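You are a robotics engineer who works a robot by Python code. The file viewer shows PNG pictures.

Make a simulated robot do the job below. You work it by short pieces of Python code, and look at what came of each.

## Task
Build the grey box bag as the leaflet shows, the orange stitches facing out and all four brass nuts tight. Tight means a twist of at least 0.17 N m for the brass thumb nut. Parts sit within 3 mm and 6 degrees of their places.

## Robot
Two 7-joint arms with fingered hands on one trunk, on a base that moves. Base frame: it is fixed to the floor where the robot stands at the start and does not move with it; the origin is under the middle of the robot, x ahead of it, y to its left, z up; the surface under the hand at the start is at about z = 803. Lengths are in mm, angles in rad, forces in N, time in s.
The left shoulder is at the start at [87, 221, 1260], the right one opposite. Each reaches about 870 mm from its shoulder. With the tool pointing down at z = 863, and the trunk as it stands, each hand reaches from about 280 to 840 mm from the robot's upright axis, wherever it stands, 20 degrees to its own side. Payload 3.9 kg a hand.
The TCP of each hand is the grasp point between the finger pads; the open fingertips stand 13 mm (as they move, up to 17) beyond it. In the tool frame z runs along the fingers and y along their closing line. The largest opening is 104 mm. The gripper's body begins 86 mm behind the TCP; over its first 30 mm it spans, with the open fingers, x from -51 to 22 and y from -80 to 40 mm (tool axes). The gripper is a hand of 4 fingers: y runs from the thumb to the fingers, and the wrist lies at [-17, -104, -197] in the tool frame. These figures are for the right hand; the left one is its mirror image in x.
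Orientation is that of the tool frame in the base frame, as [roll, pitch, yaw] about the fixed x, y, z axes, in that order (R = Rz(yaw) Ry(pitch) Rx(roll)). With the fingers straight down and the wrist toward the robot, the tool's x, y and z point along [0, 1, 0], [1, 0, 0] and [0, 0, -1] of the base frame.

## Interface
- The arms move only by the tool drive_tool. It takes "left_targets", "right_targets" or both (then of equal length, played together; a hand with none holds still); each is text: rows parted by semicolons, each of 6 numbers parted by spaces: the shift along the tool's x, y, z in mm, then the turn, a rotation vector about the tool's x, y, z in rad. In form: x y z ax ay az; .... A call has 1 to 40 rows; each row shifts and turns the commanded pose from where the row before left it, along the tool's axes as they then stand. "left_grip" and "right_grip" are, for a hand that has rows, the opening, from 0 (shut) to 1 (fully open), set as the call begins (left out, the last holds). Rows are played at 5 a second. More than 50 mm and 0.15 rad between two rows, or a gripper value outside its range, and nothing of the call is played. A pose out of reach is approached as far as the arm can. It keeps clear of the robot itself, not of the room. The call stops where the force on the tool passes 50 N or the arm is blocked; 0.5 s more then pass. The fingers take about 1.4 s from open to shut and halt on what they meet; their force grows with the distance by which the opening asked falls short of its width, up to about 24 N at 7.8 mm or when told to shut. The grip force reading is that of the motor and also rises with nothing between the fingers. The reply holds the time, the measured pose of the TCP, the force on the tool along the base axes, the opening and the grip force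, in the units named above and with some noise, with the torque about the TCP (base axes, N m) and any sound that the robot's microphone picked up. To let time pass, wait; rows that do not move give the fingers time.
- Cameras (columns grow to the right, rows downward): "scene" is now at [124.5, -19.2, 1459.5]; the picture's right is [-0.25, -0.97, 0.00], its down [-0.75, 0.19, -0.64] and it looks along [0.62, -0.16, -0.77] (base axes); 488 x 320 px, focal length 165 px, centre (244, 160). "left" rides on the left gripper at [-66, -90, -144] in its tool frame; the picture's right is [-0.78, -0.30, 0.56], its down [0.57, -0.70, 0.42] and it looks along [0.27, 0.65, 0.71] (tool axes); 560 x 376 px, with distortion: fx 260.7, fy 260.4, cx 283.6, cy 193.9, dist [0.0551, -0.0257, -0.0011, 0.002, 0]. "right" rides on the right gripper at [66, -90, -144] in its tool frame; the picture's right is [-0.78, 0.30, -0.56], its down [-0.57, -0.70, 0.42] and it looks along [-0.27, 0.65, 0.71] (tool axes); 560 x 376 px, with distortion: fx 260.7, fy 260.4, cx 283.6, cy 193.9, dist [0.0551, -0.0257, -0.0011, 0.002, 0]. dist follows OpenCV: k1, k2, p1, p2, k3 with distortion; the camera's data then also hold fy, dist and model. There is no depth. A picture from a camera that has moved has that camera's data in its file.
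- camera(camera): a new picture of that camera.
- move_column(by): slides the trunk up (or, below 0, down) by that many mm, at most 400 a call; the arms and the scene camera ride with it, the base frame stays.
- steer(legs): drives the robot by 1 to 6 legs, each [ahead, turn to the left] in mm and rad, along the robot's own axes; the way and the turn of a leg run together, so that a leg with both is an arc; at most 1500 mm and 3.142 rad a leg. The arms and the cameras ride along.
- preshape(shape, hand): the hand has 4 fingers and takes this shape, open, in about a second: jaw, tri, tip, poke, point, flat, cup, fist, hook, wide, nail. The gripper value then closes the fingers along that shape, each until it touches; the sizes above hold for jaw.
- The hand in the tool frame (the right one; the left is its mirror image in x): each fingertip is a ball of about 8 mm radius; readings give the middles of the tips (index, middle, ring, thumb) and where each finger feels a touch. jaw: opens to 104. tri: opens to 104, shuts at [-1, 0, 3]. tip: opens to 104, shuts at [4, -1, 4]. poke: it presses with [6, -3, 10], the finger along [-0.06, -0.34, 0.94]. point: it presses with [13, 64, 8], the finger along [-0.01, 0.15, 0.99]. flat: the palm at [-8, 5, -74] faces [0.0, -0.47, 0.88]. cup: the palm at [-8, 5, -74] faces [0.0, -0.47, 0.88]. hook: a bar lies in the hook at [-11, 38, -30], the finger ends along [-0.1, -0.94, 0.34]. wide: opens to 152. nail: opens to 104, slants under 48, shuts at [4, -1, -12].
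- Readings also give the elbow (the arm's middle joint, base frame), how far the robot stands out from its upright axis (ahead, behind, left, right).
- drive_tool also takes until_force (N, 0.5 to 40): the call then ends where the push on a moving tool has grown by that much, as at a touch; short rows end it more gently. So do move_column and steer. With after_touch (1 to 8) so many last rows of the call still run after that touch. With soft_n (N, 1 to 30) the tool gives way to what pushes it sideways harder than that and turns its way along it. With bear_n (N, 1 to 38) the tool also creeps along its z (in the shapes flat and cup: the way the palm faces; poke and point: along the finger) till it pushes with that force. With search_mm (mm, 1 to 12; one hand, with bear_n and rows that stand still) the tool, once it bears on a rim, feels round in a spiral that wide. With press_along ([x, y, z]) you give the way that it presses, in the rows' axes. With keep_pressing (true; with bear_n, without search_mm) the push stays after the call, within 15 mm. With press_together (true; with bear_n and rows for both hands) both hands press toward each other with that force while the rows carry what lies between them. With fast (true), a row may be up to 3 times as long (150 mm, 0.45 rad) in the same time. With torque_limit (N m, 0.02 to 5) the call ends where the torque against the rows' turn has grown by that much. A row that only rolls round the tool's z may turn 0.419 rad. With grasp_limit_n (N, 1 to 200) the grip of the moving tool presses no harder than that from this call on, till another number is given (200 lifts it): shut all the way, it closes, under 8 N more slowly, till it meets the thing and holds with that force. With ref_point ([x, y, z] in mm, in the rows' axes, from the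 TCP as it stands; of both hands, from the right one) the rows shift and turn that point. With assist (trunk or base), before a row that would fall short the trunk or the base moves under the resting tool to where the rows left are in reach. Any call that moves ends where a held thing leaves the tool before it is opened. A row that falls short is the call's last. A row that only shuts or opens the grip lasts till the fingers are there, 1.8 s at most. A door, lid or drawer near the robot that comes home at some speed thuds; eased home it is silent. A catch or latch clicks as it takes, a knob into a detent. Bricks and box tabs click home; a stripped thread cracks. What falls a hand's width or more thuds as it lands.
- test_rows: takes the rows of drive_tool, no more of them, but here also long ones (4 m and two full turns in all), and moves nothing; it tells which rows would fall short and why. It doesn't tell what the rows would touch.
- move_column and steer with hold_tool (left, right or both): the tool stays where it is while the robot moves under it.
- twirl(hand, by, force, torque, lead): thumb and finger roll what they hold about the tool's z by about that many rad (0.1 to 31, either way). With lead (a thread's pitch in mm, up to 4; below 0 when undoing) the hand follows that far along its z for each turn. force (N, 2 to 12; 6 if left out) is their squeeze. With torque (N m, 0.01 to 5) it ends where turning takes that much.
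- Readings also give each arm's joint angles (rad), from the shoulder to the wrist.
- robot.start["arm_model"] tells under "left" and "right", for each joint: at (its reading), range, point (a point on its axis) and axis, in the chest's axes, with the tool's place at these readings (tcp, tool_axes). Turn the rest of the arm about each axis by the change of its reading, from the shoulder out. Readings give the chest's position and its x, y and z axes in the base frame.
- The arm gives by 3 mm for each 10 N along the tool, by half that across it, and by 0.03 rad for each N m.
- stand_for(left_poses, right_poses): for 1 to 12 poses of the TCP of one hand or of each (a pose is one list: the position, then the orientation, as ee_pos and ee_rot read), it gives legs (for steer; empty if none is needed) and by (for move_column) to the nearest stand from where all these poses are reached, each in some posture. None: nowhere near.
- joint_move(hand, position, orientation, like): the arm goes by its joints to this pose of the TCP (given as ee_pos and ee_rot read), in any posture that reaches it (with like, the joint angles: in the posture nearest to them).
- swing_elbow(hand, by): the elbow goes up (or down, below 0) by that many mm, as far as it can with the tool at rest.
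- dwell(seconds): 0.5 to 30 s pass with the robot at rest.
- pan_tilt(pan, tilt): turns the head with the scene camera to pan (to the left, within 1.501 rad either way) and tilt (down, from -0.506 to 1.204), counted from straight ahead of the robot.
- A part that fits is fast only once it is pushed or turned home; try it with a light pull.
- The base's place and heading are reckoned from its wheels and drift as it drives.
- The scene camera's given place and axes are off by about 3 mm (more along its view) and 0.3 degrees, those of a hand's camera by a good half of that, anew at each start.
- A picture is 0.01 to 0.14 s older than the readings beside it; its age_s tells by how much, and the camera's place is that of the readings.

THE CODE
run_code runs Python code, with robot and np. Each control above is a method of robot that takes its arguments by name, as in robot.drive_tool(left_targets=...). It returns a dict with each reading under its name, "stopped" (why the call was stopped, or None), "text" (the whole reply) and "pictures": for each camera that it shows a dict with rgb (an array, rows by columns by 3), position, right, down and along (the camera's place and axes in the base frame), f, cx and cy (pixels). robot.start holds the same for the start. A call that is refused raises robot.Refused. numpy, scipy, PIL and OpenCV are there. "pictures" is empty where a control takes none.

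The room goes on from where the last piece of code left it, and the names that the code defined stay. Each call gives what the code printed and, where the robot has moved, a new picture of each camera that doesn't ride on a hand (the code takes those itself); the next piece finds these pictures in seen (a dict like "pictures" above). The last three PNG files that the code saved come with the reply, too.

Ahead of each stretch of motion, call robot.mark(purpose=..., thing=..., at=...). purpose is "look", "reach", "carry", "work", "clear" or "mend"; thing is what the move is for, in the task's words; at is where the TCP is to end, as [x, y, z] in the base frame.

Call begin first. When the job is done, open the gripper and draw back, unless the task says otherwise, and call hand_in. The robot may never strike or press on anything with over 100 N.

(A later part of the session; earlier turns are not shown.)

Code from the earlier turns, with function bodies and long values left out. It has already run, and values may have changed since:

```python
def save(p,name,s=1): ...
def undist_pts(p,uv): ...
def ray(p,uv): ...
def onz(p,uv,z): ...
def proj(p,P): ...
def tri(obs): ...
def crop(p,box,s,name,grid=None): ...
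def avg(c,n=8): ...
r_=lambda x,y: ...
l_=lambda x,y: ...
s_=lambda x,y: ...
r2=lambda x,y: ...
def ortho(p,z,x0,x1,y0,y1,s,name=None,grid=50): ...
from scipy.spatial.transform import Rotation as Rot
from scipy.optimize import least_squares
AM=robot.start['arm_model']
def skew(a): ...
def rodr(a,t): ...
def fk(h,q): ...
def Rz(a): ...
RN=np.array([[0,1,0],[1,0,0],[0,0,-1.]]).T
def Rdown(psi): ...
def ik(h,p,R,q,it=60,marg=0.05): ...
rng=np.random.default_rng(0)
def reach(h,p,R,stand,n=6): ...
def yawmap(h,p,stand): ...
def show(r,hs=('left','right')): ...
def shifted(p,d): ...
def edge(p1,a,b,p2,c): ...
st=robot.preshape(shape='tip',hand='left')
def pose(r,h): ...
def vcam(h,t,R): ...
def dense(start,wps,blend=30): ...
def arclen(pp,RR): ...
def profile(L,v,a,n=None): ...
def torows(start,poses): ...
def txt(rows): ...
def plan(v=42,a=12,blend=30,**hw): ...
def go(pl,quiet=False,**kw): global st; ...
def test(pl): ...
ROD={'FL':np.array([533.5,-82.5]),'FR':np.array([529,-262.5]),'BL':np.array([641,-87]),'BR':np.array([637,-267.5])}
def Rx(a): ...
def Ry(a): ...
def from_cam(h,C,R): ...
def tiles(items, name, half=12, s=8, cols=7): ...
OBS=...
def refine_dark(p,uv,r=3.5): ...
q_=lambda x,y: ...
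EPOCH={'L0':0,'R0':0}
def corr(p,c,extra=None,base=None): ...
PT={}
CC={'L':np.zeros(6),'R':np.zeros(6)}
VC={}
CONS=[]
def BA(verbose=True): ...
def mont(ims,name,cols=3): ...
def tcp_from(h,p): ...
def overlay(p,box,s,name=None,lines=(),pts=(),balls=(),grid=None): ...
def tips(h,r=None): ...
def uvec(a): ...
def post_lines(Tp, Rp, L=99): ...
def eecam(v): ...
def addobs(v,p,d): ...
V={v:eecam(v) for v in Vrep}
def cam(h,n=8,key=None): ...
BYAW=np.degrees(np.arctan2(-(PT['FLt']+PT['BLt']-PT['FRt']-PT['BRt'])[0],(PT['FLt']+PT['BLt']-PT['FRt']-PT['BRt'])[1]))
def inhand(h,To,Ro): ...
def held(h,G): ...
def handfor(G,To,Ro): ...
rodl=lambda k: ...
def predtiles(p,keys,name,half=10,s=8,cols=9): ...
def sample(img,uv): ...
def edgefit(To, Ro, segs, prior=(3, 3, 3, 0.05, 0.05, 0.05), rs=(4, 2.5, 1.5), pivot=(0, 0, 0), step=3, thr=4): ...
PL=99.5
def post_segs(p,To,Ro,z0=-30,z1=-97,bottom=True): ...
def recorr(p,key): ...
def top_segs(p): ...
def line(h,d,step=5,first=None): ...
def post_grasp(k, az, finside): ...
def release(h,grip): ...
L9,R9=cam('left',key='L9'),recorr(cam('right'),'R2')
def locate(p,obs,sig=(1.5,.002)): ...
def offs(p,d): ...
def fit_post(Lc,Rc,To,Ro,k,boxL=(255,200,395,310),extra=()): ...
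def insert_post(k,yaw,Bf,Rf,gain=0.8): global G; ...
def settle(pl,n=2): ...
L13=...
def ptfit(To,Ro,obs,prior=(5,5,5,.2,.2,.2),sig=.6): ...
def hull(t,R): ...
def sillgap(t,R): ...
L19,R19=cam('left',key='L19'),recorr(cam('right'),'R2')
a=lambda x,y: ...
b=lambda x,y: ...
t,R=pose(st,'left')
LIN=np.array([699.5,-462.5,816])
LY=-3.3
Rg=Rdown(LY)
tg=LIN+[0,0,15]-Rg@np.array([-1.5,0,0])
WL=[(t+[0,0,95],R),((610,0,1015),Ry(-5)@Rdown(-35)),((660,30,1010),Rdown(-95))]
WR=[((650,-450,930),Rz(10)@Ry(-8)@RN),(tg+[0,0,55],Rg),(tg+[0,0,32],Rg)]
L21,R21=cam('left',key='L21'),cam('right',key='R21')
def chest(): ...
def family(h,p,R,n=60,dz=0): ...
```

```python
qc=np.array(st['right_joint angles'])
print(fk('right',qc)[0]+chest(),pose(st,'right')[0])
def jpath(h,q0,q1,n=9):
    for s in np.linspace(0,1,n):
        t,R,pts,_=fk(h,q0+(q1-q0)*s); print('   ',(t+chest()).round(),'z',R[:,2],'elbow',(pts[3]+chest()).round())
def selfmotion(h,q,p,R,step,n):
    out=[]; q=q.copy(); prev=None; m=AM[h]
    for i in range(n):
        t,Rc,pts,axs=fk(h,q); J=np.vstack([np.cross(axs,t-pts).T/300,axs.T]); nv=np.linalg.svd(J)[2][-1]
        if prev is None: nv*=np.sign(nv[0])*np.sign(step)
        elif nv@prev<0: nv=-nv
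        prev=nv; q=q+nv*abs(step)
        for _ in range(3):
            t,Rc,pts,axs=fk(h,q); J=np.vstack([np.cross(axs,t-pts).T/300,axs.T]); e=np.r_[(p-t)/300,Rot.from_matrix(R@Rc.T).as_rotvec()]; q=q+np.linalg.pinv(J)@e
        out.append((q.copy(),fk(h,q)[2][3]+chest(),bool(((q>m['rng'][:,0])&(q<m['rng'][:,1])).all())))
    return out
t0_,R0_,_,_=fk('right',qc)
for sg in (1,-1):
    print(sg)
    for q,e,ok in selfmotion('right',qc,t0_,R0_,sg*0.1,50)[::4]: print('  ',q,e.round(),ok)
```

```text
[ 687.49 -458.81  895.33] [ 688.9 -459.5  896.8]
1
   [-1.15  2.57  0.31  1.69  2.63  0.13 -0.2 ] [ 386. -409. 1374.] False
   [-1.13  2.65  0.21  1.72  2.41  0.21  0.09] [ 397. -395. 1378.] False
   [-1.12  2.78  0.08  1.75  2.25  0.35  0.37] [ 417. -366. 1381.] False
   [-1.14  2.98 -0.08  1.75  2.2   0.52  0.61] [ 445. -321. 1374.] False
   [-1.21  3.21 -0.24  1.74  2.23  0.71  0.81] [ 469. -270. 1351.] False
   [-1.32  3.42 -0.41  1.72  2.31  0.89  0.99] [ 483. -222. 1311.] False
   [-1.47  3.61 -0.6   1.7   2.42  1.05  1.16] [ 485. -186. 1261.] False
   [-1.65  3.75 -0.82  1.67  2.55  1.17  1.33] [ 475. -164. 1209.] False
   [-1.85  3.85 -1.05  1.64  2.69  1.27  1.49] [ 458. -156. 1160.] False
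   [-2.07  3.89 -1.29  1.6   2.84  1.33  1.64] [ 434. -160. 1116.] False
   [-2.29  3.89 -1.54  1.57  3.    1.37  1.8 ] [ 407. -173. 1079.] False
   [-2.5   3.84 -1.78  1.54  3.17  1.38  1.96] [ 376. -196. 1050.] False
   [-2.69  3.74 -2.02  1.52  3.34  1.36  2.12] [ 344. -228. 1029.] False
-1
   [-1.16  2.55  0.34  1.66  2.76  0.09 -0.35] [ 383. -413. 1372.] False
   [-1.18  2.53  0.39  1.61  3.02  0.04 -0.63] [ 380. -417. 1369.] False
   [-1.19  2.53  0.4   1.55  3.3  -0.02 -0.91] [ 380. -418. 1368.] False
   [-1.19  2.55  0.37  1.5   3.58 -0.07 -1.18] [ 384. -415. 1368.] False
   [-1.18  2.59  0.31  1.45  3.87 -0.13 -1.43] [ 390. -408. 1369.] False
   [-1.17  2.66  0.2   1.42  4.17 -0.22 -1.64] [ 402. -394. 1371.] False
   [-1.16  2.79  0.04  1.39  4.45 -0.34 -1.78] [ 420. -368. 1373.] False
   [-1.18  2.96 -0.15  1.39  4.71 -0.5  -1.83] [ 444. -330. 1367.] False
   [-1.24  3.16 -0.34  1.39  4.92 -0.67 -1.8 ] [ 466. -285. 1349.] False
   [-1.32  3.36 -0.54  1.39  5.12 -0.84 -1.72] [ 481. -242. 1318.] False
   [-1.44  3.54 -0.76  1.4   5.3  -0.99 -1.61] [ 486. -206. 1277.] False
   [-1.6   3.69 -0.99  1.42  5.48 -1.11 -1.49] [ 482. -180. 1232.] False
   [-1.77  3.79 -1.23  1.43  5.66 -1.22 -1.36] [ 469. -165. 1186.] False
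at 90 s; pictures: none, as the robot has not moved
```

```python
res_=[]
for z in (32,60,100):
  for mg,q,e in family('right',tg+[0,0,z],Rg,n=80):
    P=np.array([fk('right',qc+(q-qc)*s)[0]+chest() for s in np.linspace(0,1,15)])
    res_.append((np.linalg.norm(P-P[0],axis=1).max(),z,mg,q,e,P))
res_.sort(key=lambda r:r[0])
for d,z,mg,q,e,P in res_[:14]: print(round(d),z,round(mg,2),q,e.round(),P.min(0).round(),P.max(0).round())
# would the present branch do with another trunk height?
for dz in (-150,-80,0,80,150,220):
    o=[]
    for p in [tg,tg+[0,0,150],(584,-173,980),(584,-173,845)]:
        q,ok=ik('right',np.array(p,float)-chest()-[0,0,dz],Rg,qc,150); o.append((ok,q[:2]))
    print(dz,o)
```

```text
129 100 0.67 [-0.01  1.26 -0.19  1.85  0.92 -0.88  0.5 ] [ 244. -497. 1153.] [ 636. -556.  895.] [ 700. -459.  968.]
129 100 0.67 [-0.01  1.25 -0.19  1.85  0.92 -0.89  0.49] [ 244. -496. 1152.] [ 636. -556.  895.] [ 700. -459.  968.]
131 100 0.68 [-0.01  1.08 -0.07  1.84  0.85 -1.02  0.38] [ 243. -477. 1110.] [ 634. -557.  895.] [ 700. -459.  970.]
133 100 0.68 [-0.01  1.   -0.02  1.83  0.81 -1.07  0.33] [ 245. -466. 1090.] [ 633. -559.  895.] [ 700. -459.  971.]
133 100 0.68 [-0.    0.98 -0.01  1.83  0.8  -1.09  0.32] [ 245. -463. 1087.] [ 633. -559.  895.] [ 700. -459.  972.]
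137 100 0.69 [ 0.01  0.88  0.05  1.83  0.75 -1.15  0.25] [ 250. -447. 1065.] [ 634. -562.  895.] [ 700. -459.  975.]
139 100 0.65 [ 0.13  1.53 -0.51  1.86  1.   -0.66  0.69] [ 259. -510. 1227.] [ 640. -565.  895.] [ 700. -459.  975.]
139 100 0.69 [ 0.03  0.82  0.08  1.82  0.72 -1.19  0.21] [ 253. -436. 1054.] [ 634. -564.  895.] [ 700. -459.  977.]
140 100 0.65 [ 0.14  1.54 -0.53  1.87  1.   -0.65  0.7 ] [ 260. -510. 1230.] [ 640. -567.  895.] [ 700. -459.  976.]
145 60 0.73 [-0.01  1.11 -0.2   1.78  0.83 -0.88  0.43] [ 244. -480. 1115.] [ 628. -579.  891.] [ 700. -459.  966.]
146 60 0.73 [ 0.01  1.22 -0.28  1.78  0.86 -0.81  0.51] [ 247. -491. 1140.] [ 629. -580.  891.] [ 700. -459.  965.]
147 60 0.72 [ 0.03  1.28 -0.35  1.79  0.88 -0.76  0.56] [ 251. -497. 1157.] [ 629. -581.  891.] [ 700. -459.  966.]
153 100 0.68 [ 0.09  0.59  0.21  1.81  0.58 -1.33  0.04] [ 273. -387. 1015.] [ 639. -576.  895.] [ 699. -459.  990.]
158 60 0.71 [ 0.16  1.46 -0.61  1.8   0.9  -0.61  0.72] [ 265. -507. 1205.] [ 630. -591.  891.] [ 700. -459.  972.]
-150 [(False, array([-0.82,  2.52])), (True, array([-0.24,  2.51])), (False, array([0.22, 2.52])), (False, array([-0.46,  2.52]))]
-80 [(False, array([-1.1 ,  2.52])), (False, array([-0.51,  2.52])), (False, array([-0.11,  2.52])), (False, array([-0.94,  2.52]))]
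0 [(False, array([-1.1 ,  2.52])), (False, array([-0.82,  2.52])), (False, array([-0.54,  2.52])), (False, array([-1.1 ,  2.52]))]
80 [(False, array([-1.1 ,  2.52])), (False, array([-1.1 ,  2.52])), (False, array([-1.1 ,  2.52])), (False, array([-1.1 ,  2.52]))]
150 [(False, array([-1.1 ,  2.52])), (False, array([-1.1 ,  2.52])), (False, array([-1.1 ,  2.52])), (False, array([-1.1 ,  2.52]))]
220 [(False, array([-1.1 ,  2.52])), (False, array([-1.1 ,  2.52])), (False, array([-1.1 ,  2.52])), (False, array([-1.1 ,  2.52]))]
at 90 s; pictures: none, as the robot has not moved
```

```python
LIN=np.array([700,-462.5,816]); LY=-3.4
Rg=Rdown(LY); tg=LIN+[0,0,15]-Rg@np.array([-1.5,0,0])
robot.mark(purpose='reach',thing='orange liner',at=tg.tolist())
st=robot.joint_move(hand='right',position=(tg+[0,0,65]).tolist(),orientation=Rot.from_matrix(Rg).as_euler('xyz').tolist(),like=[0.0,1.2,-0.28,1.78,0.86,-0.81,0.5])
show(st); print(st['right_joint angles'],st['right_elbow'])
R22=cam('right',key='R22'); ortho(R22,816,640,770,-560,-370,6,'c.png',20)
BC=np.mean([PT[k+'t'] for k in ROD],0); print(BC)
test(plan(right=[(tg,Rg),(tg+[0,0,150],Rg),(np.r_[BC[:2],980],Rdown(BYAW)),(np.r_[BC[:2],843],Rdown(BYAW))],blend=5))
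```

```text
t 93.2 stopped None
left [ 650.1   25.5 1009.2] [3.132, -0.014, 0.123] F [-0.6  1.1  0.2] M [0.01, 0.0, -0.01] w 40.3 g 0.1
right [ 699.7 -459.4  895.5] [3.141, -0.001, 1.507] F [ 0.2 -0.1  0.2] M [-0.01, -0.01, 0.01] w 26.2 g 0.2
[0.009, 1.204, -0.264, 1.791, 0.855, -0.831, 0.504] [248.8, -489.5, 1138.7]
[ 584.49 -173.51  943.12]
19 rows: every row is in reach
right fingertips at the last pose, as now bent (base frame): [[605.0, -167.0, 839.0], [603.0, -187.0, 839.0], [604.0, -207.0, 844.0], [563.0, -175.0, 841.0]]
at 93 s; pictures: scene, c.png
```

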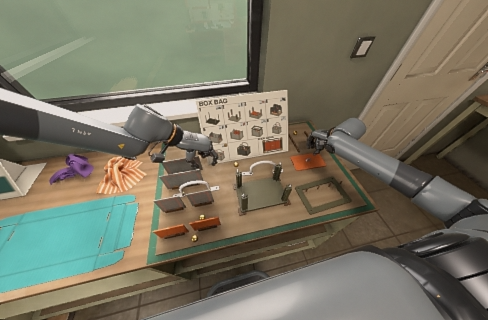

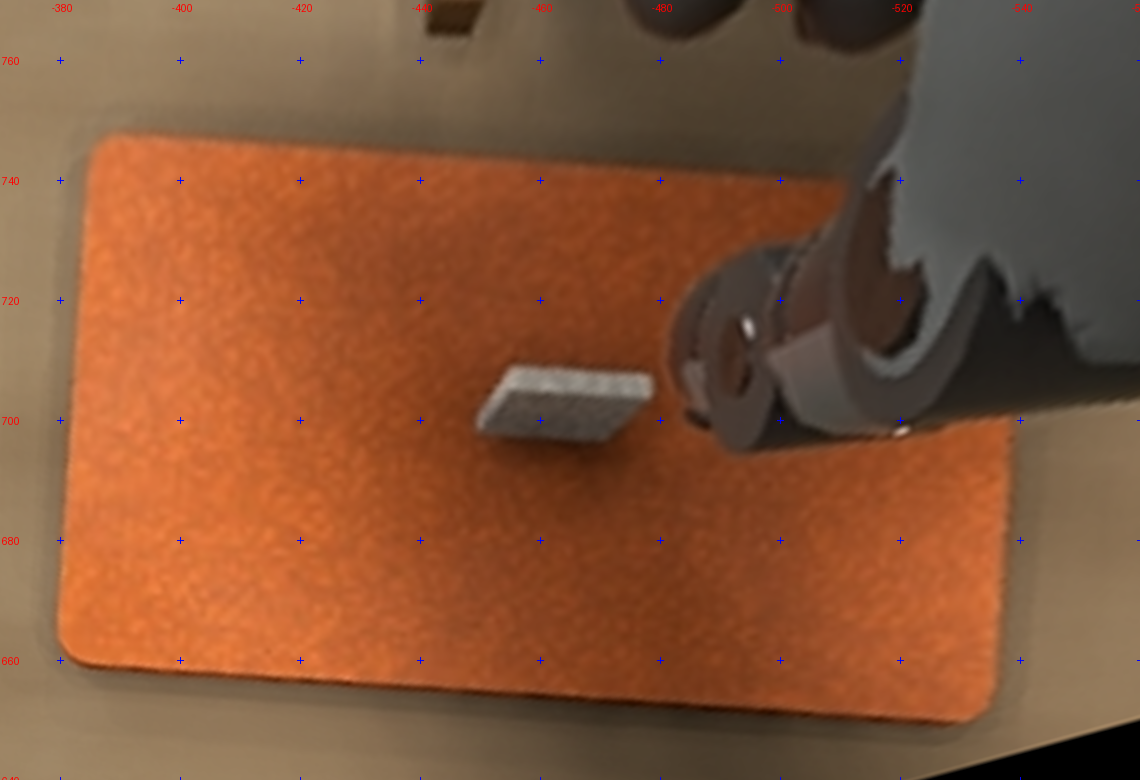

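```python
LIN=np.array([699,-460.7,816]); LY=-3.6
Rg=Rdown(LY); tg=LIN+[0,0,15]-Rg@np.array([-1.5,0,0])
def tgo(pl,**kw):
    tx=robot.test_rows(**pl)['text']
    if not tx.startswith('every row is in reach'): print('NOT MOVED:',tx); raise RuntimeError('rows fall short')
    return go(pl,**kw)
tgo(settle(plan(right=[(tg+[0,0,25],Rg),(tg,Rg)],v=24,a=8,blend=8),1))
R23=cam('right'); print(tips('right'))
def rect(To,Ro,a,b,z=0): return np.array([[-a,-b,z],[a,-b,z],[a,b,z],[-a,b,z],[-a,-b,z]])@Ro.T+To
overlay(R23,(0,100,400,376),3.5,'a.png',lines=[rect(LIN,Rz(LY),44.2,78.3),rect(LIN,Rz(LY),2,11,19),rect(LIN,Rz(LY),2,11)],balls=[(c,8) for c in tips('right')[[0,1,3]]])
```

```text
t 94.6 stopped None
right [ 701.3 -459.8  829.8] [3.141, -0.001, 1.507] F [-0.2  0.4 -0.5] M [-0.03, -0.02, 0.04] w 26.2 g 0.1
right joints allow a turn about the tool's z of: [2.793, -1.745]
[[ 723.03 -452.27  826.42]
 [ 720.4  -472.94  825.6 ]
 [ 720.49 -491.89  830.08]
 [ 680.06 -458.14  827.29]]
at 95 s; pictures: scene, a.png
```

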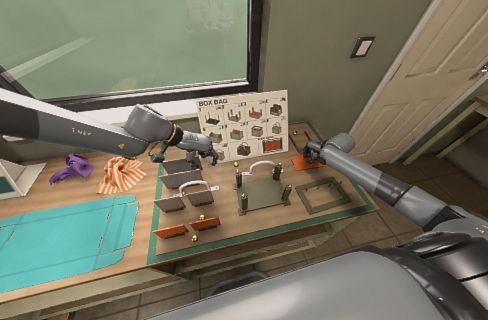

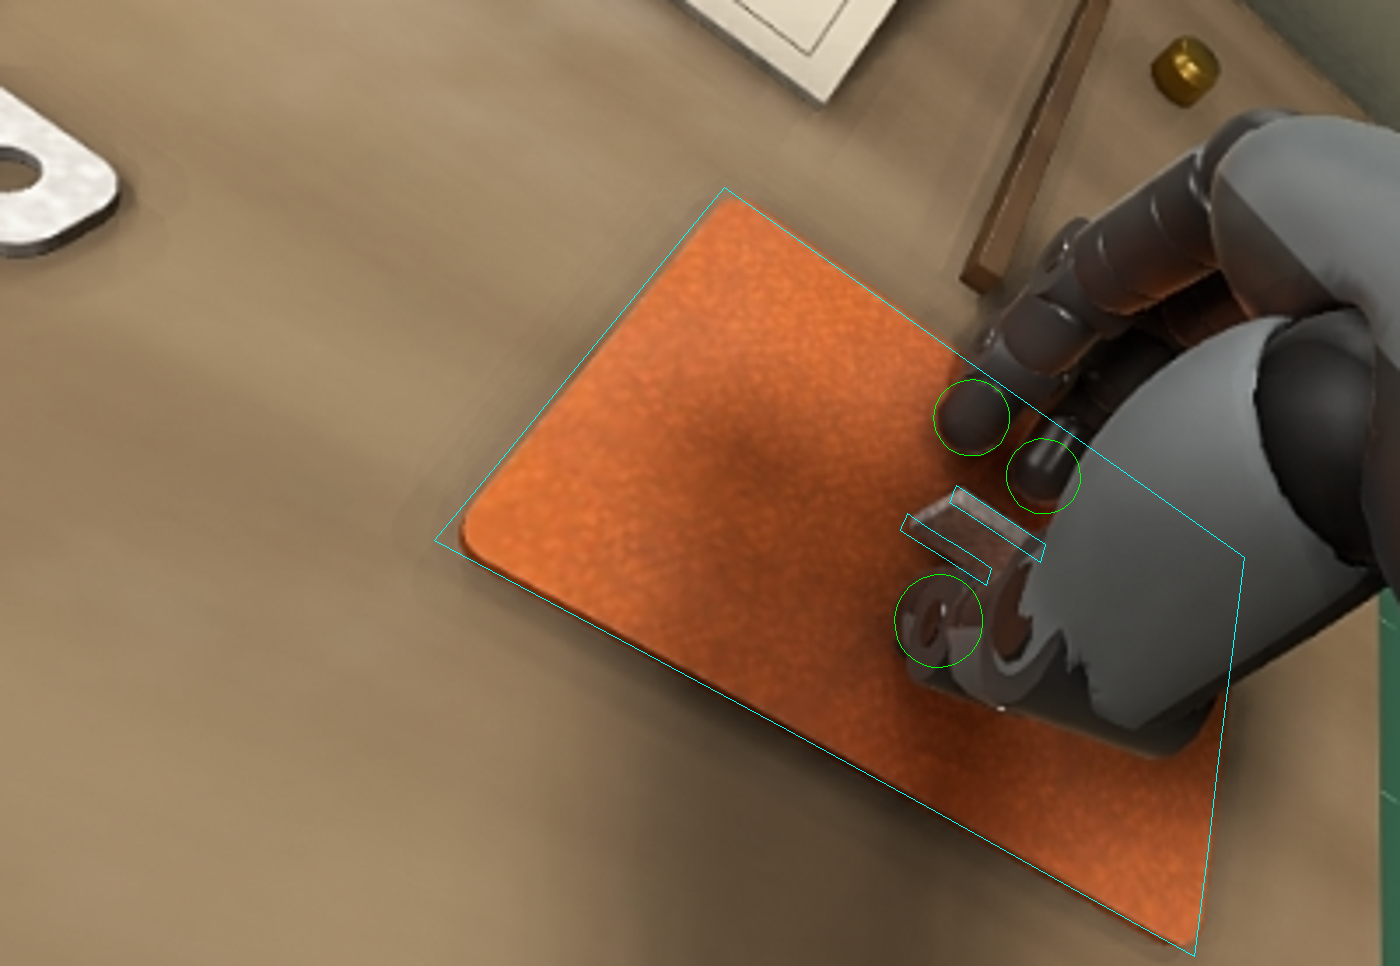

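```python
go(settle(line('right',[-1.3,0.6,0.8]),6),right_grip=0,grasp_limit_n=10)
print(st['right_fingertips'])
R24=cam('right')
LIN=np.array([699.5,-461.8,816])
overlay(R24,(0,100,400,376),3.5,'a.png',lines=[rect(LIN,Rz(LY),44.2,78.3),rect(LIN,Rz(LY),2,11,19),rect(LIN,Rz(LY),2,11)])
```

```text
t 96.4 stopped None
right [ 699.  -459.5  832.6] [3.141, -0.001, 1.507] F [-0.3  0.1 -0.2] M [0.0, -0.02, -0.01] w 2.6 g 10.3
right joints allow a turn about the tool's z of: [2.793, -1.745]
right_mean force [0.08, 0.03, 0.02]
right_touch [[7.6, 0.1, 3.4], [-10.5, 0.7, 3.1], None, [-0.7, -3.8, 1.8]]
[[7.5, 4.8, 4.2], [-11.5, 5.4, 2.6], [-28.8, -0.1, 0.5], [-0.4, -11.4, 1.8]]
at 96 s; pictures: scene, a.png
```

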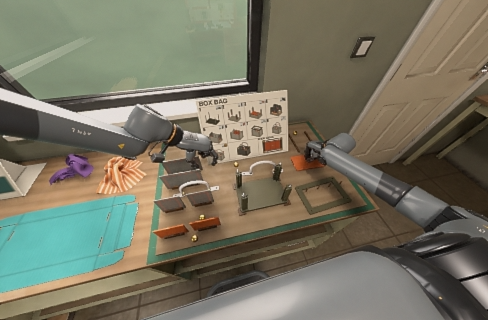

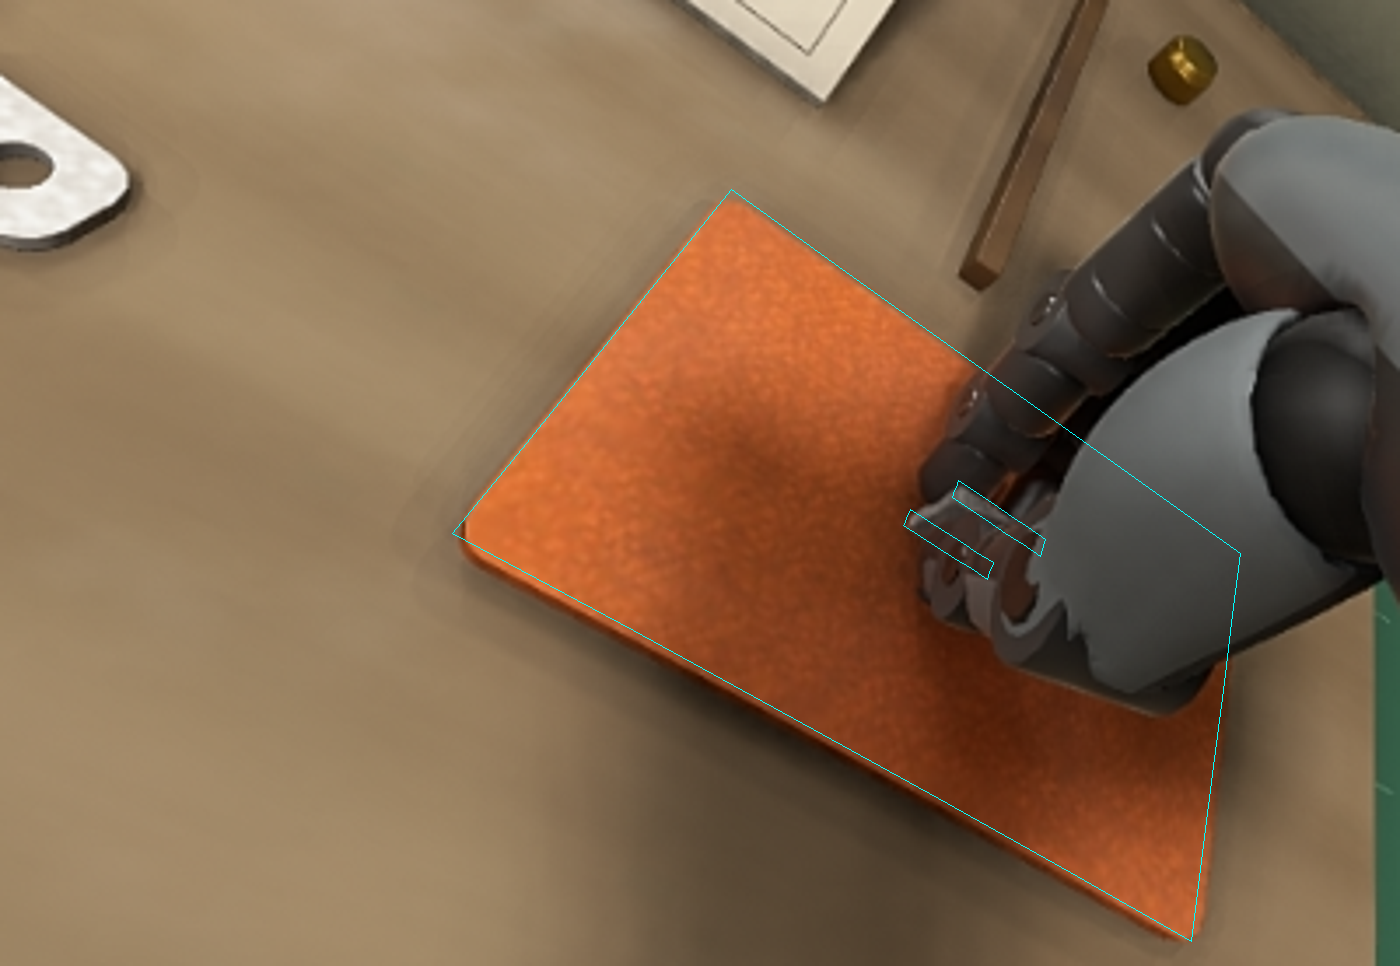

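```python
G=inhand('right',LIN+[-1,0,0],Rz(LY))
tg=handfor(G,np.r_[BC[:2],958],Rz(BYAW)); t,R=pose(st,'right')
robot.mark(purpose='carry',thing='orange liner',at=tg[0].tolist())
tgo(settle(plan(right=[(t+[0,0,30],R),(t+[-30,20,155],R),(tg[0]+[0,0,14],tg[1]),tg],blend=25,v=36,a=8),3))
L25,R25=cam('left',key='L25'),cam('right',key='R25')
To,Ro=held('right',G)
allposts=lambda:[l for k,y in (('FR',0),('BR',90),('BL',180),('FL',-90)) for l in post_lines(np.r_[PT[k+'t'][:2],924],Rz(BYAW+y),PL)[:1]]
overlay(R25,(0,100,400,376),3.5,'a.png',lines=[rect(To,Ro,44.2,78.3)]+allposts(),pts=[PT[k+'t'] for k in ROD])
overlay(L25,(240,0,470,240),5,'b.png',lines=[rect(To,Ro,44.2,78.3)]+allposts(),pts=[PT[k+'t'] for k in ROD])
```

```text
t 100.5 stopped None
right [ 583.3 -170.7  975.4] [-3.14, -0.003, 1.542] F [-0.2 -0.6 -0.5] M [-0.02, 0.01, 0.02] w 1.7 g 9.9
right joints allow a turn about the tool's z of: [0.524, -4.538]
right_mean force [0.38, 0.31, -0.18]
right_touch [[6.9, 0.1, 2.6], [-10.7, -0.3, 2.4], None, [0.1, -4.5, 1.7]]
at 100 s; pictures: scene, a.png, b.png
```

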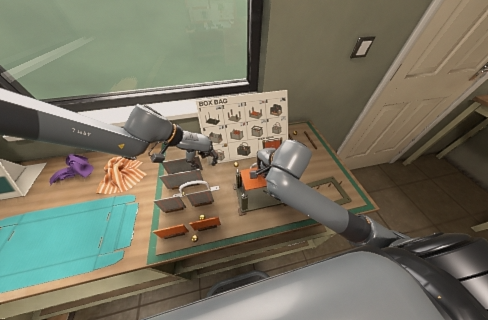

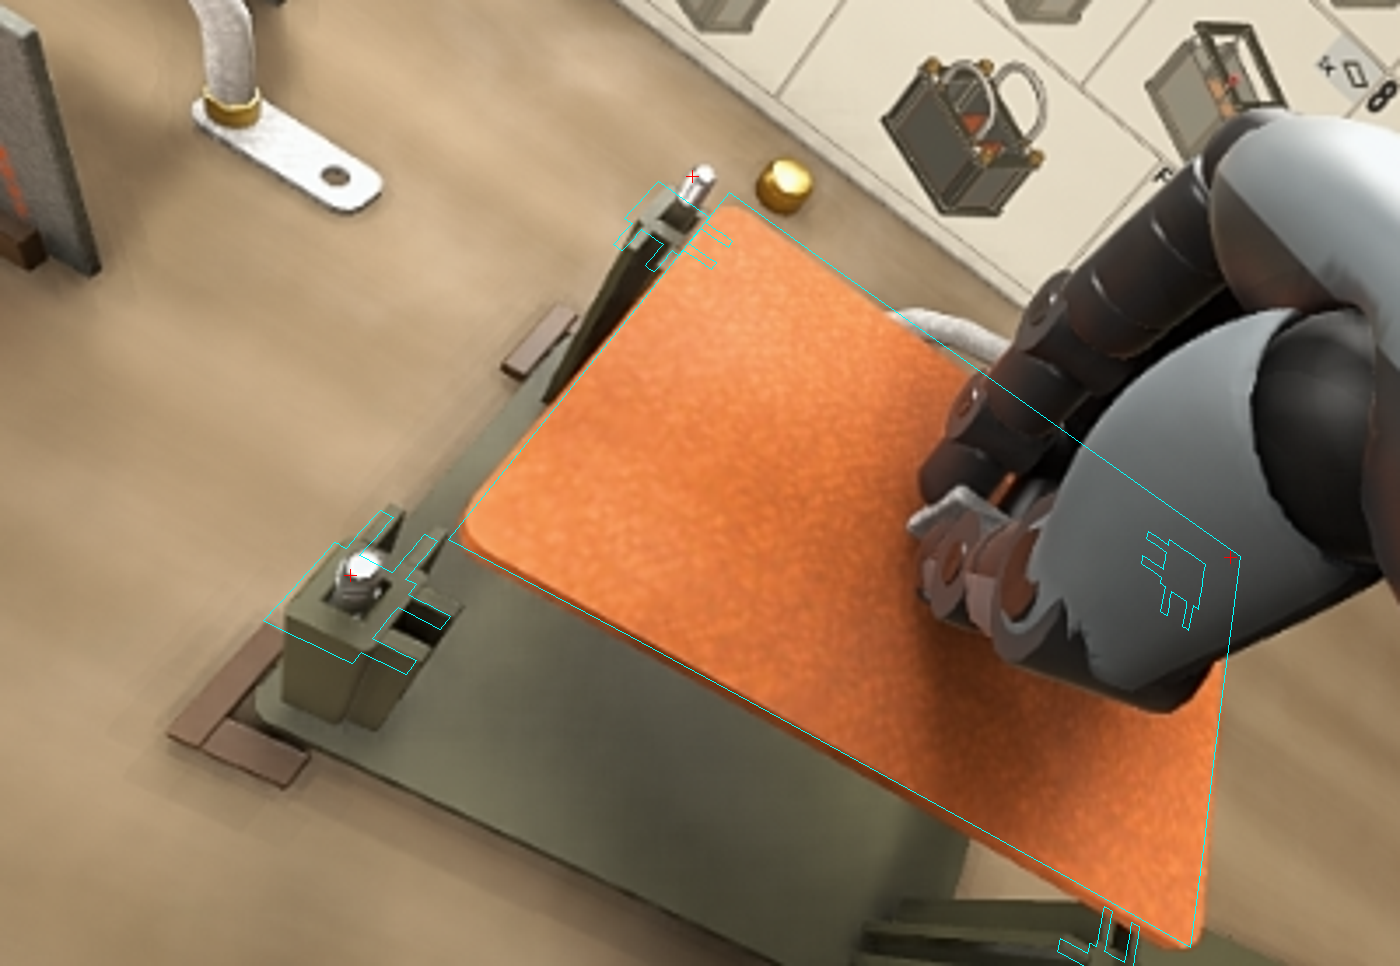

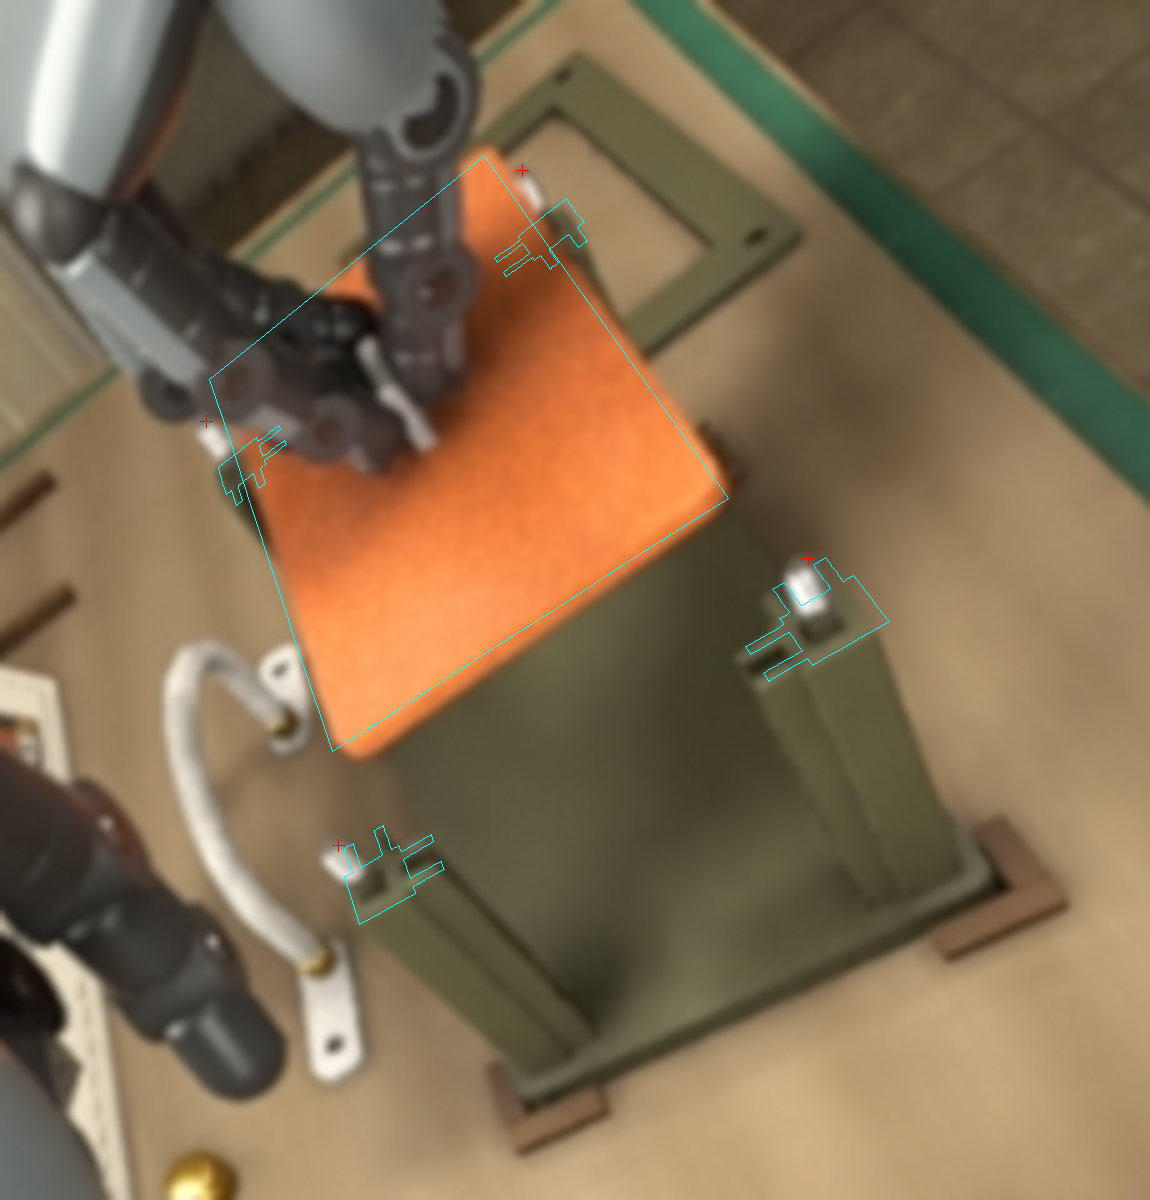

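```python
predtiles(R25,['FLt','BLt','h1R','S1R','W1R','W2R','lfTR','h1L'],'a.png',half=12)
predtiles(L25,['FLt','BLt','FRt','BRt','h1R','h2L','h2R','frFL','frFR','S1R','W1R','W2R','lfTR'],'b.png',half=12,cols=7)
save(R25,'c.png',2)
```

```text
at 100 s; pictures: a.png, b.png, c.png
```

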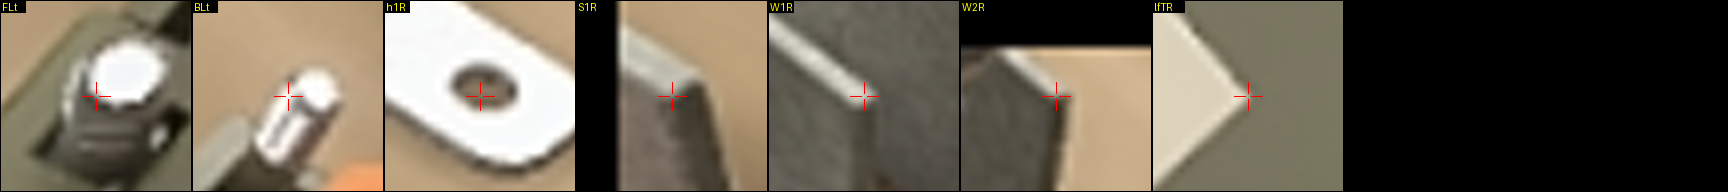

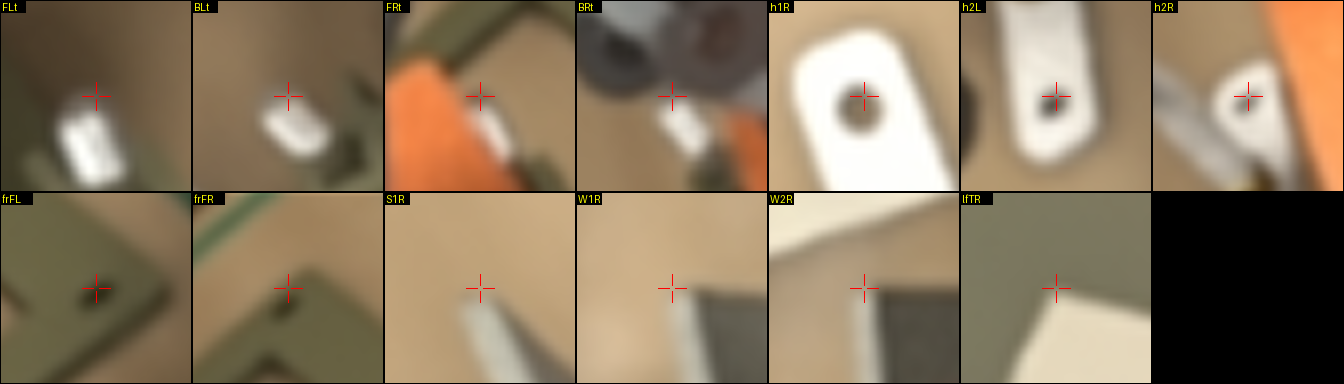

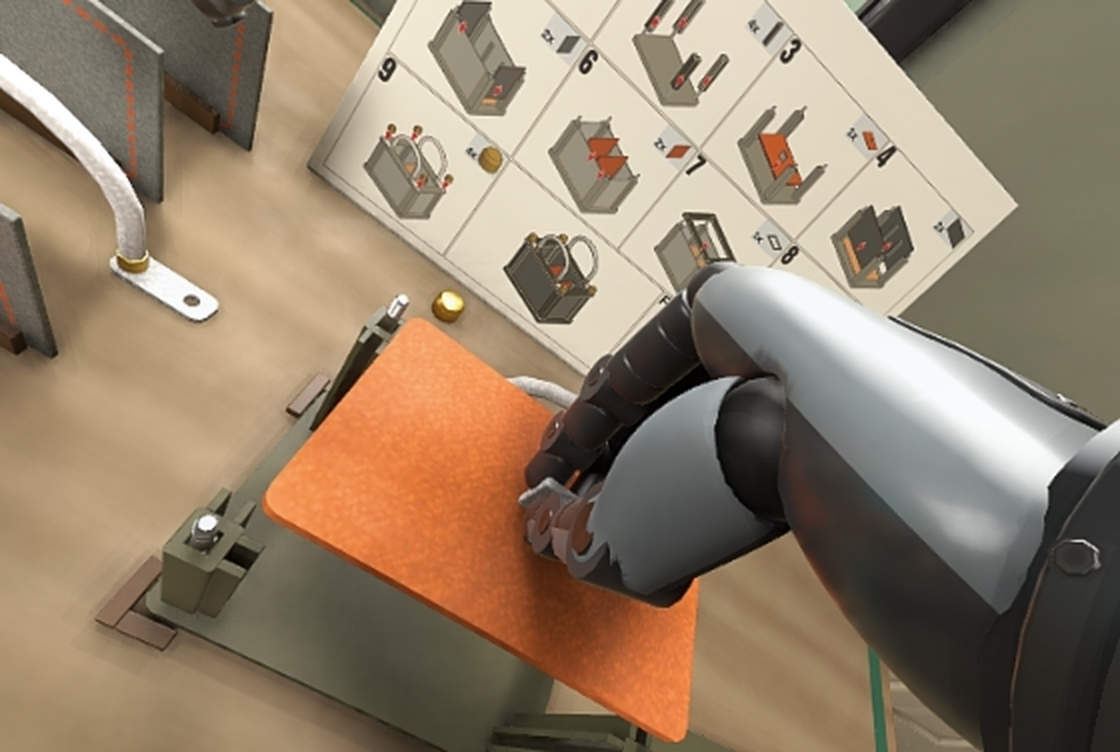

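```python
import inspect
def BA(verbose=True,vs=(.9,.9,.9,1.5,1.5,1.5)):
    keys=[k for k in OBS if len(OBS[k])>=2]; views=[v for v in V if any(v in OBS[k] for k in keys)]
    for k in keys:
        if k not in PT: PT[k]=tri([(V[v],OBS[k][v]) for v in OBS[k]])[0]
    sc=np.array([1,1,1,.001,.001,.001])
    x0=np.r_[CC['L']/sc,CC['R']/sc,np.zeros(3),np.zeros(6*len(views)),np.concatenate([PT[k] for k in keys])]
    byv={v:[(i,OBS[k][v]) for i,k in enumerate(keys) if v in OBS[k]] for v in views}
    def unpack(x):
        c={'L':x[:6]*sc,'R':x[6:12]*sc}; b=x[12:15]*[1,1,.001]; e=x[15:15+6*len(views)].reshape(-1,6)*sc; P=x[15+6*len(views):].reshape(-1,3)
        cams={v:corr(V[v],c[v[0]],e[i],b if EPOCH.get(v,1)==0 else None) for i,v in enumerate(views)}
        return c,b,e,P,cams
    def f(x):
        c,b,e,P,cams=unpack(x); r=[]
        for v in views:
            r.append(((proj(cams[v],P[[i for i,_ in byv[v]]])-np.array([u for _,u in byv[v]]))/0.45).ravel())
        r+= [x[:12]/np.tile([1.5,1.5,2.5,3,3,3],2),x[12:15]/[8,8,8],(x[15:15+6*len(views)].reshape(-1,6)/vs).ravel()]
        D=dict(zip(keys,P))
        for g in CONS: r.append(np.atleast_1d(g(D)))
        return np.concatenate(r)
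    s=least_squares(f,x0,loss='soft_l1',f_scale=2,max_nfev=20)
    c,b,e,P,cams=unpack(s.x); CC.update(c); VC.update(cams); PT.update(zip(keys,P))
    if verbose:
        print('cost',round(s.cost,1),'L',s.x[:6],'R',s.x[6:12],'base',s.x[12:15])
        for i,v in enumerate(views): print(v,e[i]/sc)
        for k in keys: print(k,PT[k],{v:e_ for v in OBS[k] if (e_:=round(float(np.linalg.norm(proj(cams[v],PT[k])[0]-OBS[k][v])),1))>.6})
addobs('R25',R25,{'FLt':(30,-24),'BLt':(28,-7),'h1R':(3,-11),'S1R':(14,-12),'W1R':(6,-2),'W2R':(6,-2),'lfTR':(2,0)})
addobs('L25',L25,{'FLt':(-12,14),'BLt':(-8,8),'h1R':(-4,13),'h2L':(-4,8),'h2R':(-2,7),'frFL':(0,6),'frFR':(-3,18),'S1R':(-6,10),'W1R':(8,2),'W2R':(0,3),'lfTR':(-3,3),'BRt':(-3,7)})
addobs('L9',L9,{'FRt':(22,4),'BRf':(11,4),'frBL':(7,5),'frFL':(13,8),'frFR':(-2,5)})
addobs('L13',L13,{'FRt':(-2,-3),'BRt':(-2,-2),'FLf':(-6,1),'FLt':(-14,-4),'BLf':(-8,-3),'frBL':(-7,-1),'frFL':(-8,0),'h2R':(-8,-1)})
addobs('L19',L19,{'BRt':(10,0),'FLf':(-7,4),'BLt':(-3,-4),'h2L':(-2,-1)}); OBS['FLt']['L19']=o['FLt']
OBS['frFR'].pop('R0')
BA()
```

```text
Traceback (most recent call last):
  File "code60", line 32, in <module>
    addobs('L19',L19,{'BRt':(10,0),'FLf':(-7,4),'BLt':(-3,-4),'h2L':(-2,-1)}); OBS['FLt']['L19']=o['FLt']
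                                                                                                 ~^^^^^^^
TypeError: list indices must be integers or slices, not str
at 100 s; pictures: none, as the robot has not moved
```

```python
OBS['FLt']['L19']=np.array((240+664/5.5,190+632/5.5))
OBS['frFR'].pop('R0')
BA()
BC=np.mean([PT[k+'t'] for k in ROD],0)
BYAW=np.degrees(np.arctan2(-(PT['FLt']+PT['BLt']-PT['FRt']-PT['BRt'])[0],(PT['FLt']+PT['BLt']-PT['FRt']-PT['BRt'])[1])); print(BC,BYAW,[np.linalg.norm(PT[a+'t']-PT[b+'t']) for a,b in (('FL','FR'),('BL','BR'),('FL','BL'),('FR','BR'))])
L25c,R25c=recorr(L25,'L25'),recorr(R25,'R25')
A_,B_=44.2,78.3
S=[(R25c,[-38,B_,0],[38,B_,0]),(R25c,[A_,70,0],[A_,25,0]),(R25c,[-A_,70,-3],[-A_,-70,-3]),(R25c,[-38,-B_,0],[0,-B_,0]),
   (L25c,[-38,B_,-3],[38,B_,-3]),(L25c,[A_,70,0],[A_,-20,0]),(L25c,[-A_,70,0],[-A_,-70,0])]
Tf,Rf,x,res=edgefit(To,Ro,S,prior=(3,3,3,.08,.05,.05),rs=(5,3,1.5),step=4); print(Tf,x*[1,1,1,57.3,57.3,57.3],res)
print('off',Tf-BC,Rot.from_matrix(Rf).as_euler('xyz',degrees=True))
overlay(R25c,(60,130,400,376),4,'a.png',lines=[rect(Tf,Rf,A_,B_),rect(Tf,Rf,A_,B_,-3)]+allposts(),pts=[PT[k+'t'] for k in ROD])
overlay(L25c,(260,10,440,200),5.5,'b.png',lines=[rect(Tf,Rf,A_,B_),rect(Tf,Rf,A_,B_,-3)]+allposts(),pts=[PT[k+'t'] for k in ROD])
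```

```text
cost 67.8 L [-0.16  0.49  1.11 -0.86  1.75  1.31] R [-0.78 -0.28 -0.91  2.61 -0.3   4.98] base [ 4.43  0.11 -0.13]
L0 [-0.31  0.22 -0.12  1.47  0.69  0.02]
R0 [ 0.36 -0.21  0.46  1.03 -0.35 -0.42]
L1 [-0.29  0.02 -0.04 -0.43 -0.42  0.57]
R1 [-0.21  0.3  -0.18  0.18 -1.06 -0.27]
L2 [ 0.31 -0.07  0.25  0.48 -1.4  -0.28]
R2 [ 0.43 -0.17  0.42 -0.59  0.61  1.29]
L3 [ 0.74  0.07  0.02 -0.65  0.27  0.49]
L5 [-0.54 -0.12 -0.24 -0.02  0.66 -0.32]
L7 [-0.45 -0.22 -0.3  -0.25  0.26  0.21]
L9 [ 0.79 -0.71  0.37 -0.89 -0.11  0.03]
L13 [-0.1   0.58 -0.16  0.42  0.62 -1.11]
L19 [ 0.57 -0.13 -0.74 -0.61  0.19  0.8 ]
L25 [-0.63 -0.15  0.99  0.22  0.03 -0.87]
R25 [-0.62  0.61 -0.68 -0.78 -0.31 -0.59]
h1R [660.72   6.57 815.91] {'L1': 0.8}
h1L [666.54 182.12 815.98] {}
h2L [ 704.83 -131.69  815.67] {}
h2R [ 678.76 -306.05  815.9 ] {}
frBL [ 565.36 -342.53  818.2 ] {}
frFL [ 459.35 -346.45  818.14] {}
P1 [742.43 151.13 912.09] {}
P2 [877.35 178.47 911.98] {}
P3 [896.62  72.39 912.12] {}
P4 [970.73 206.32 912.07] {}
FLt [534.5  -84.03 943.22] {}
FRt [ 528.19 -259.83  943.08] {}
BLt [640.56 -87.15 942.96] {'L0': 1.3, 'R25': 1.2}
BRt [ 634.29 -263.6   942.98] {}
FLf [534.29 -83.92 824.64] {}
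FRf [ 528.24 -259.96  824.48] {'R2': 0.8}
BLf [640.68 -87.24 824.5 ] {'L0': 0.8, 'L2': 0.7}
BRf [ 634.34 -263.61  824.62] {}
W2R [783.79  56.41 910.67] {'L1': 1.1, 'L2': 1.8, 'R2': 1.1}
W2L [789.21 213.8  911.18] {'L0': 0.9, 'L1': 0.7}
W1R [709.09  58.79 911.1 ] {'L0': 0.7, 'L25': 1.1}
W1L [715.12 216.47 910.92] {'L0': 0.7}
S1R [601.19  27.15 910.98] {}
S1L [604.49 115.62 911.56] {}
lfTL [ 949.4    21.2  1077.32] {'L0': 0.9, 'L1': 1.2}
lfTR [ 933.91 -398.61 1077.79] {}
frFR [ 465.62 -522.74  818.44] {}
[ 584.38 -173.65  943.06] -2.0452358561619377 [np.float64(175.91664091299276), np.float64(176.56161237904368), np.float64(106.11088991388328), np.float64(106.16841362311342)]
[ 580.79 -171.8   959.25] [-2.06  1.19  0.45  0.74  4.86 -0.72] [(24, -0.1), (14, 0.02), (35, 0.14), (13, 0.12), (20, 0.1), (11, -0.01), (18, -0.68)]
off [-3.6   1.86 16.19] [ 0.69  5.01 -2.28]
at 100 s; pictures: a.png, b.png
```

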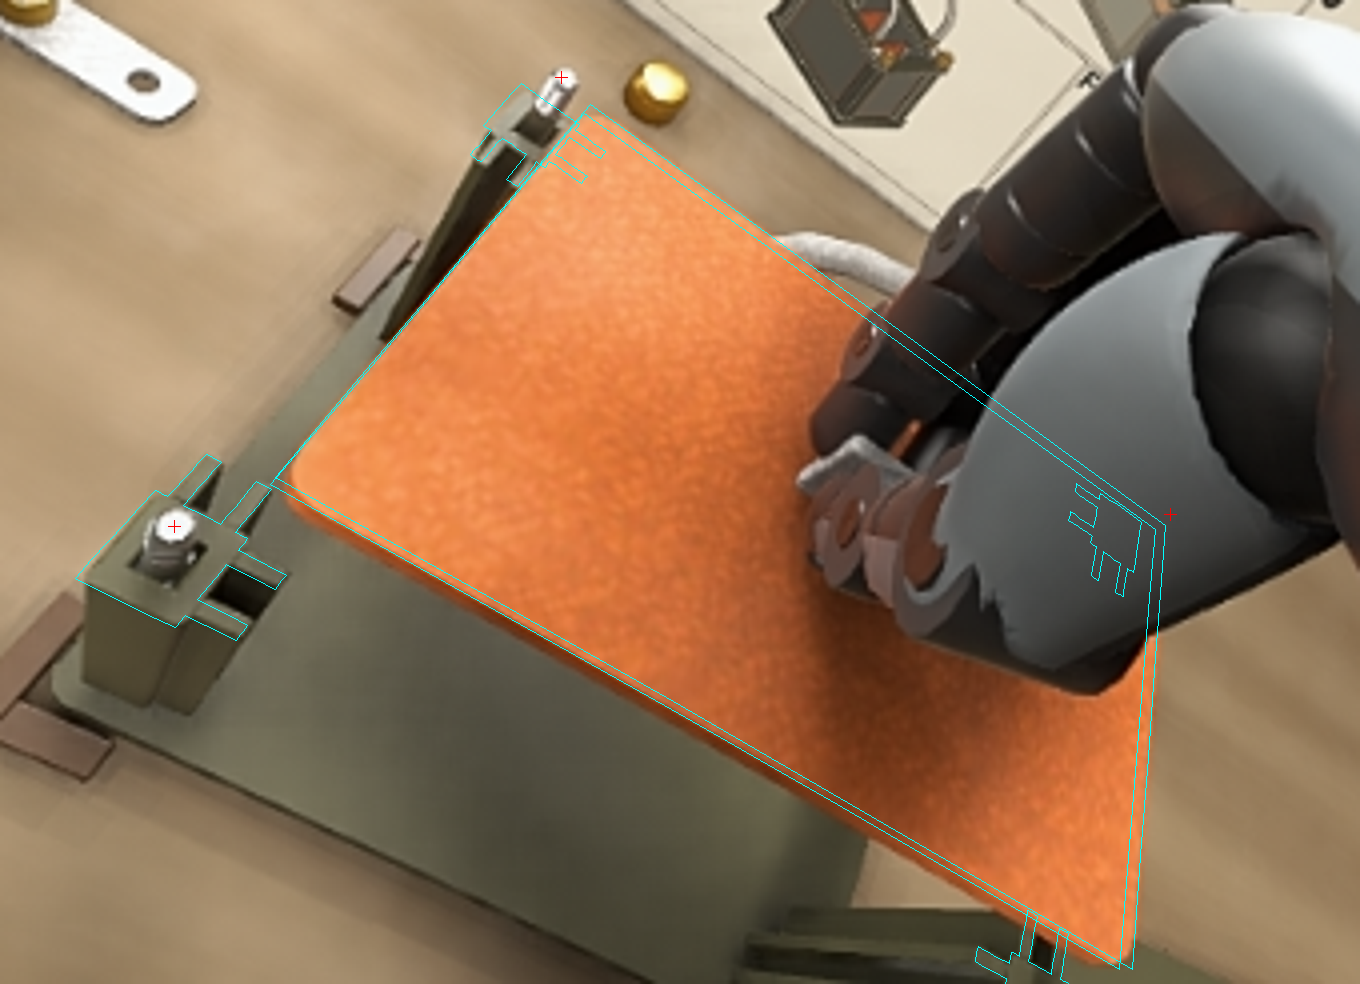

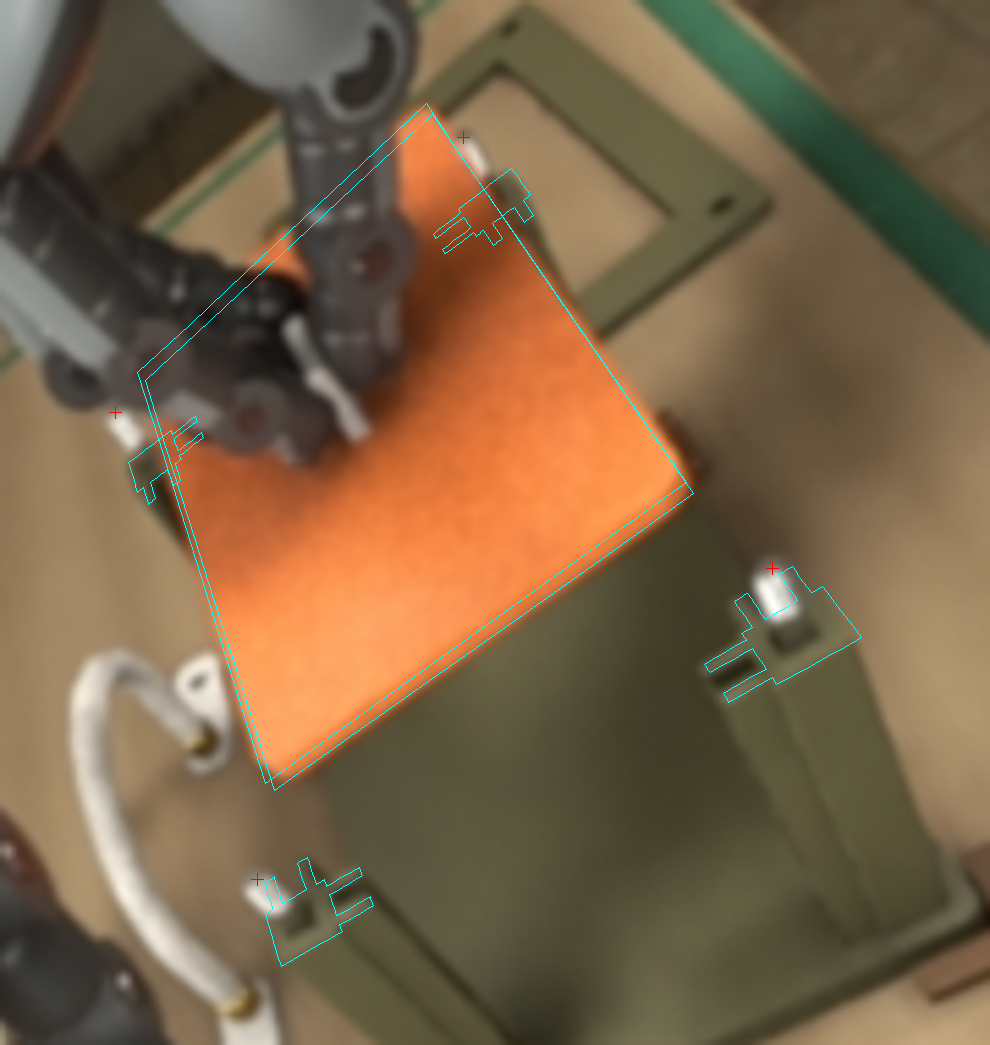

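```python
S=[(R25c,[-38,B_,0],[38,B_,0]),(R25c,[A_,70,0],[A_,25,0]),(R25c,[-A_,70,0],[-A_,-70,0]),(R25c,[-38,-B_,0],[0,-B_,0]),
   (L25c,[-38,B_,-3],[38,B_,-3]),(L25c,[A_,70,0],[A_,-20,0]),(L25c,[-A_,70,-3],[-A_,-70,-3]),(L25c,[-38,-B_,0],[-33,-B_,0]),(L25c,[-5,-B_,0],[5,-B_,0])]
Tf,Rf,x,res=edgefit(Tf,Rf,S,prior=(3,3,3,.08,.08,.05),rs=(2.5,1.5,1.5),step=4); print(Tf,x*[1,1,1,57.3,57.3,57.3],res)
print('off',Tf-BC,Rot.from_matrix(Rf).as_euler('xyz',degrees=True))
mont([overlay(R25c,(100,140,370,376),3.3,lines=[rect(Tf,Rf,A_,B_),rect(Tf,Rf,A_,B_,-3)]),overlay(L25c,(270,20,400,170),5.2,lines=[rect(Tf,Rf,A_,B_),rect(Tf,Rf,A_,B_,-3)])],'a.png',2)
```

```text
[ 580.01 -171.77  959.42] [-0.77  0.02  0.17 -0.15 -1.06  0.03] [(26, -0.06), (14, 0.06), (34, 0.01), (13, 0.03), (20, 0.08), (12, 0.31), (18, -0.14), (2, -0.19), (2, -0.57)]
off [-4.37  1.88 16.36] [ 0.58  3.94 -2.27]
at 100 s; pictures: a.png
```

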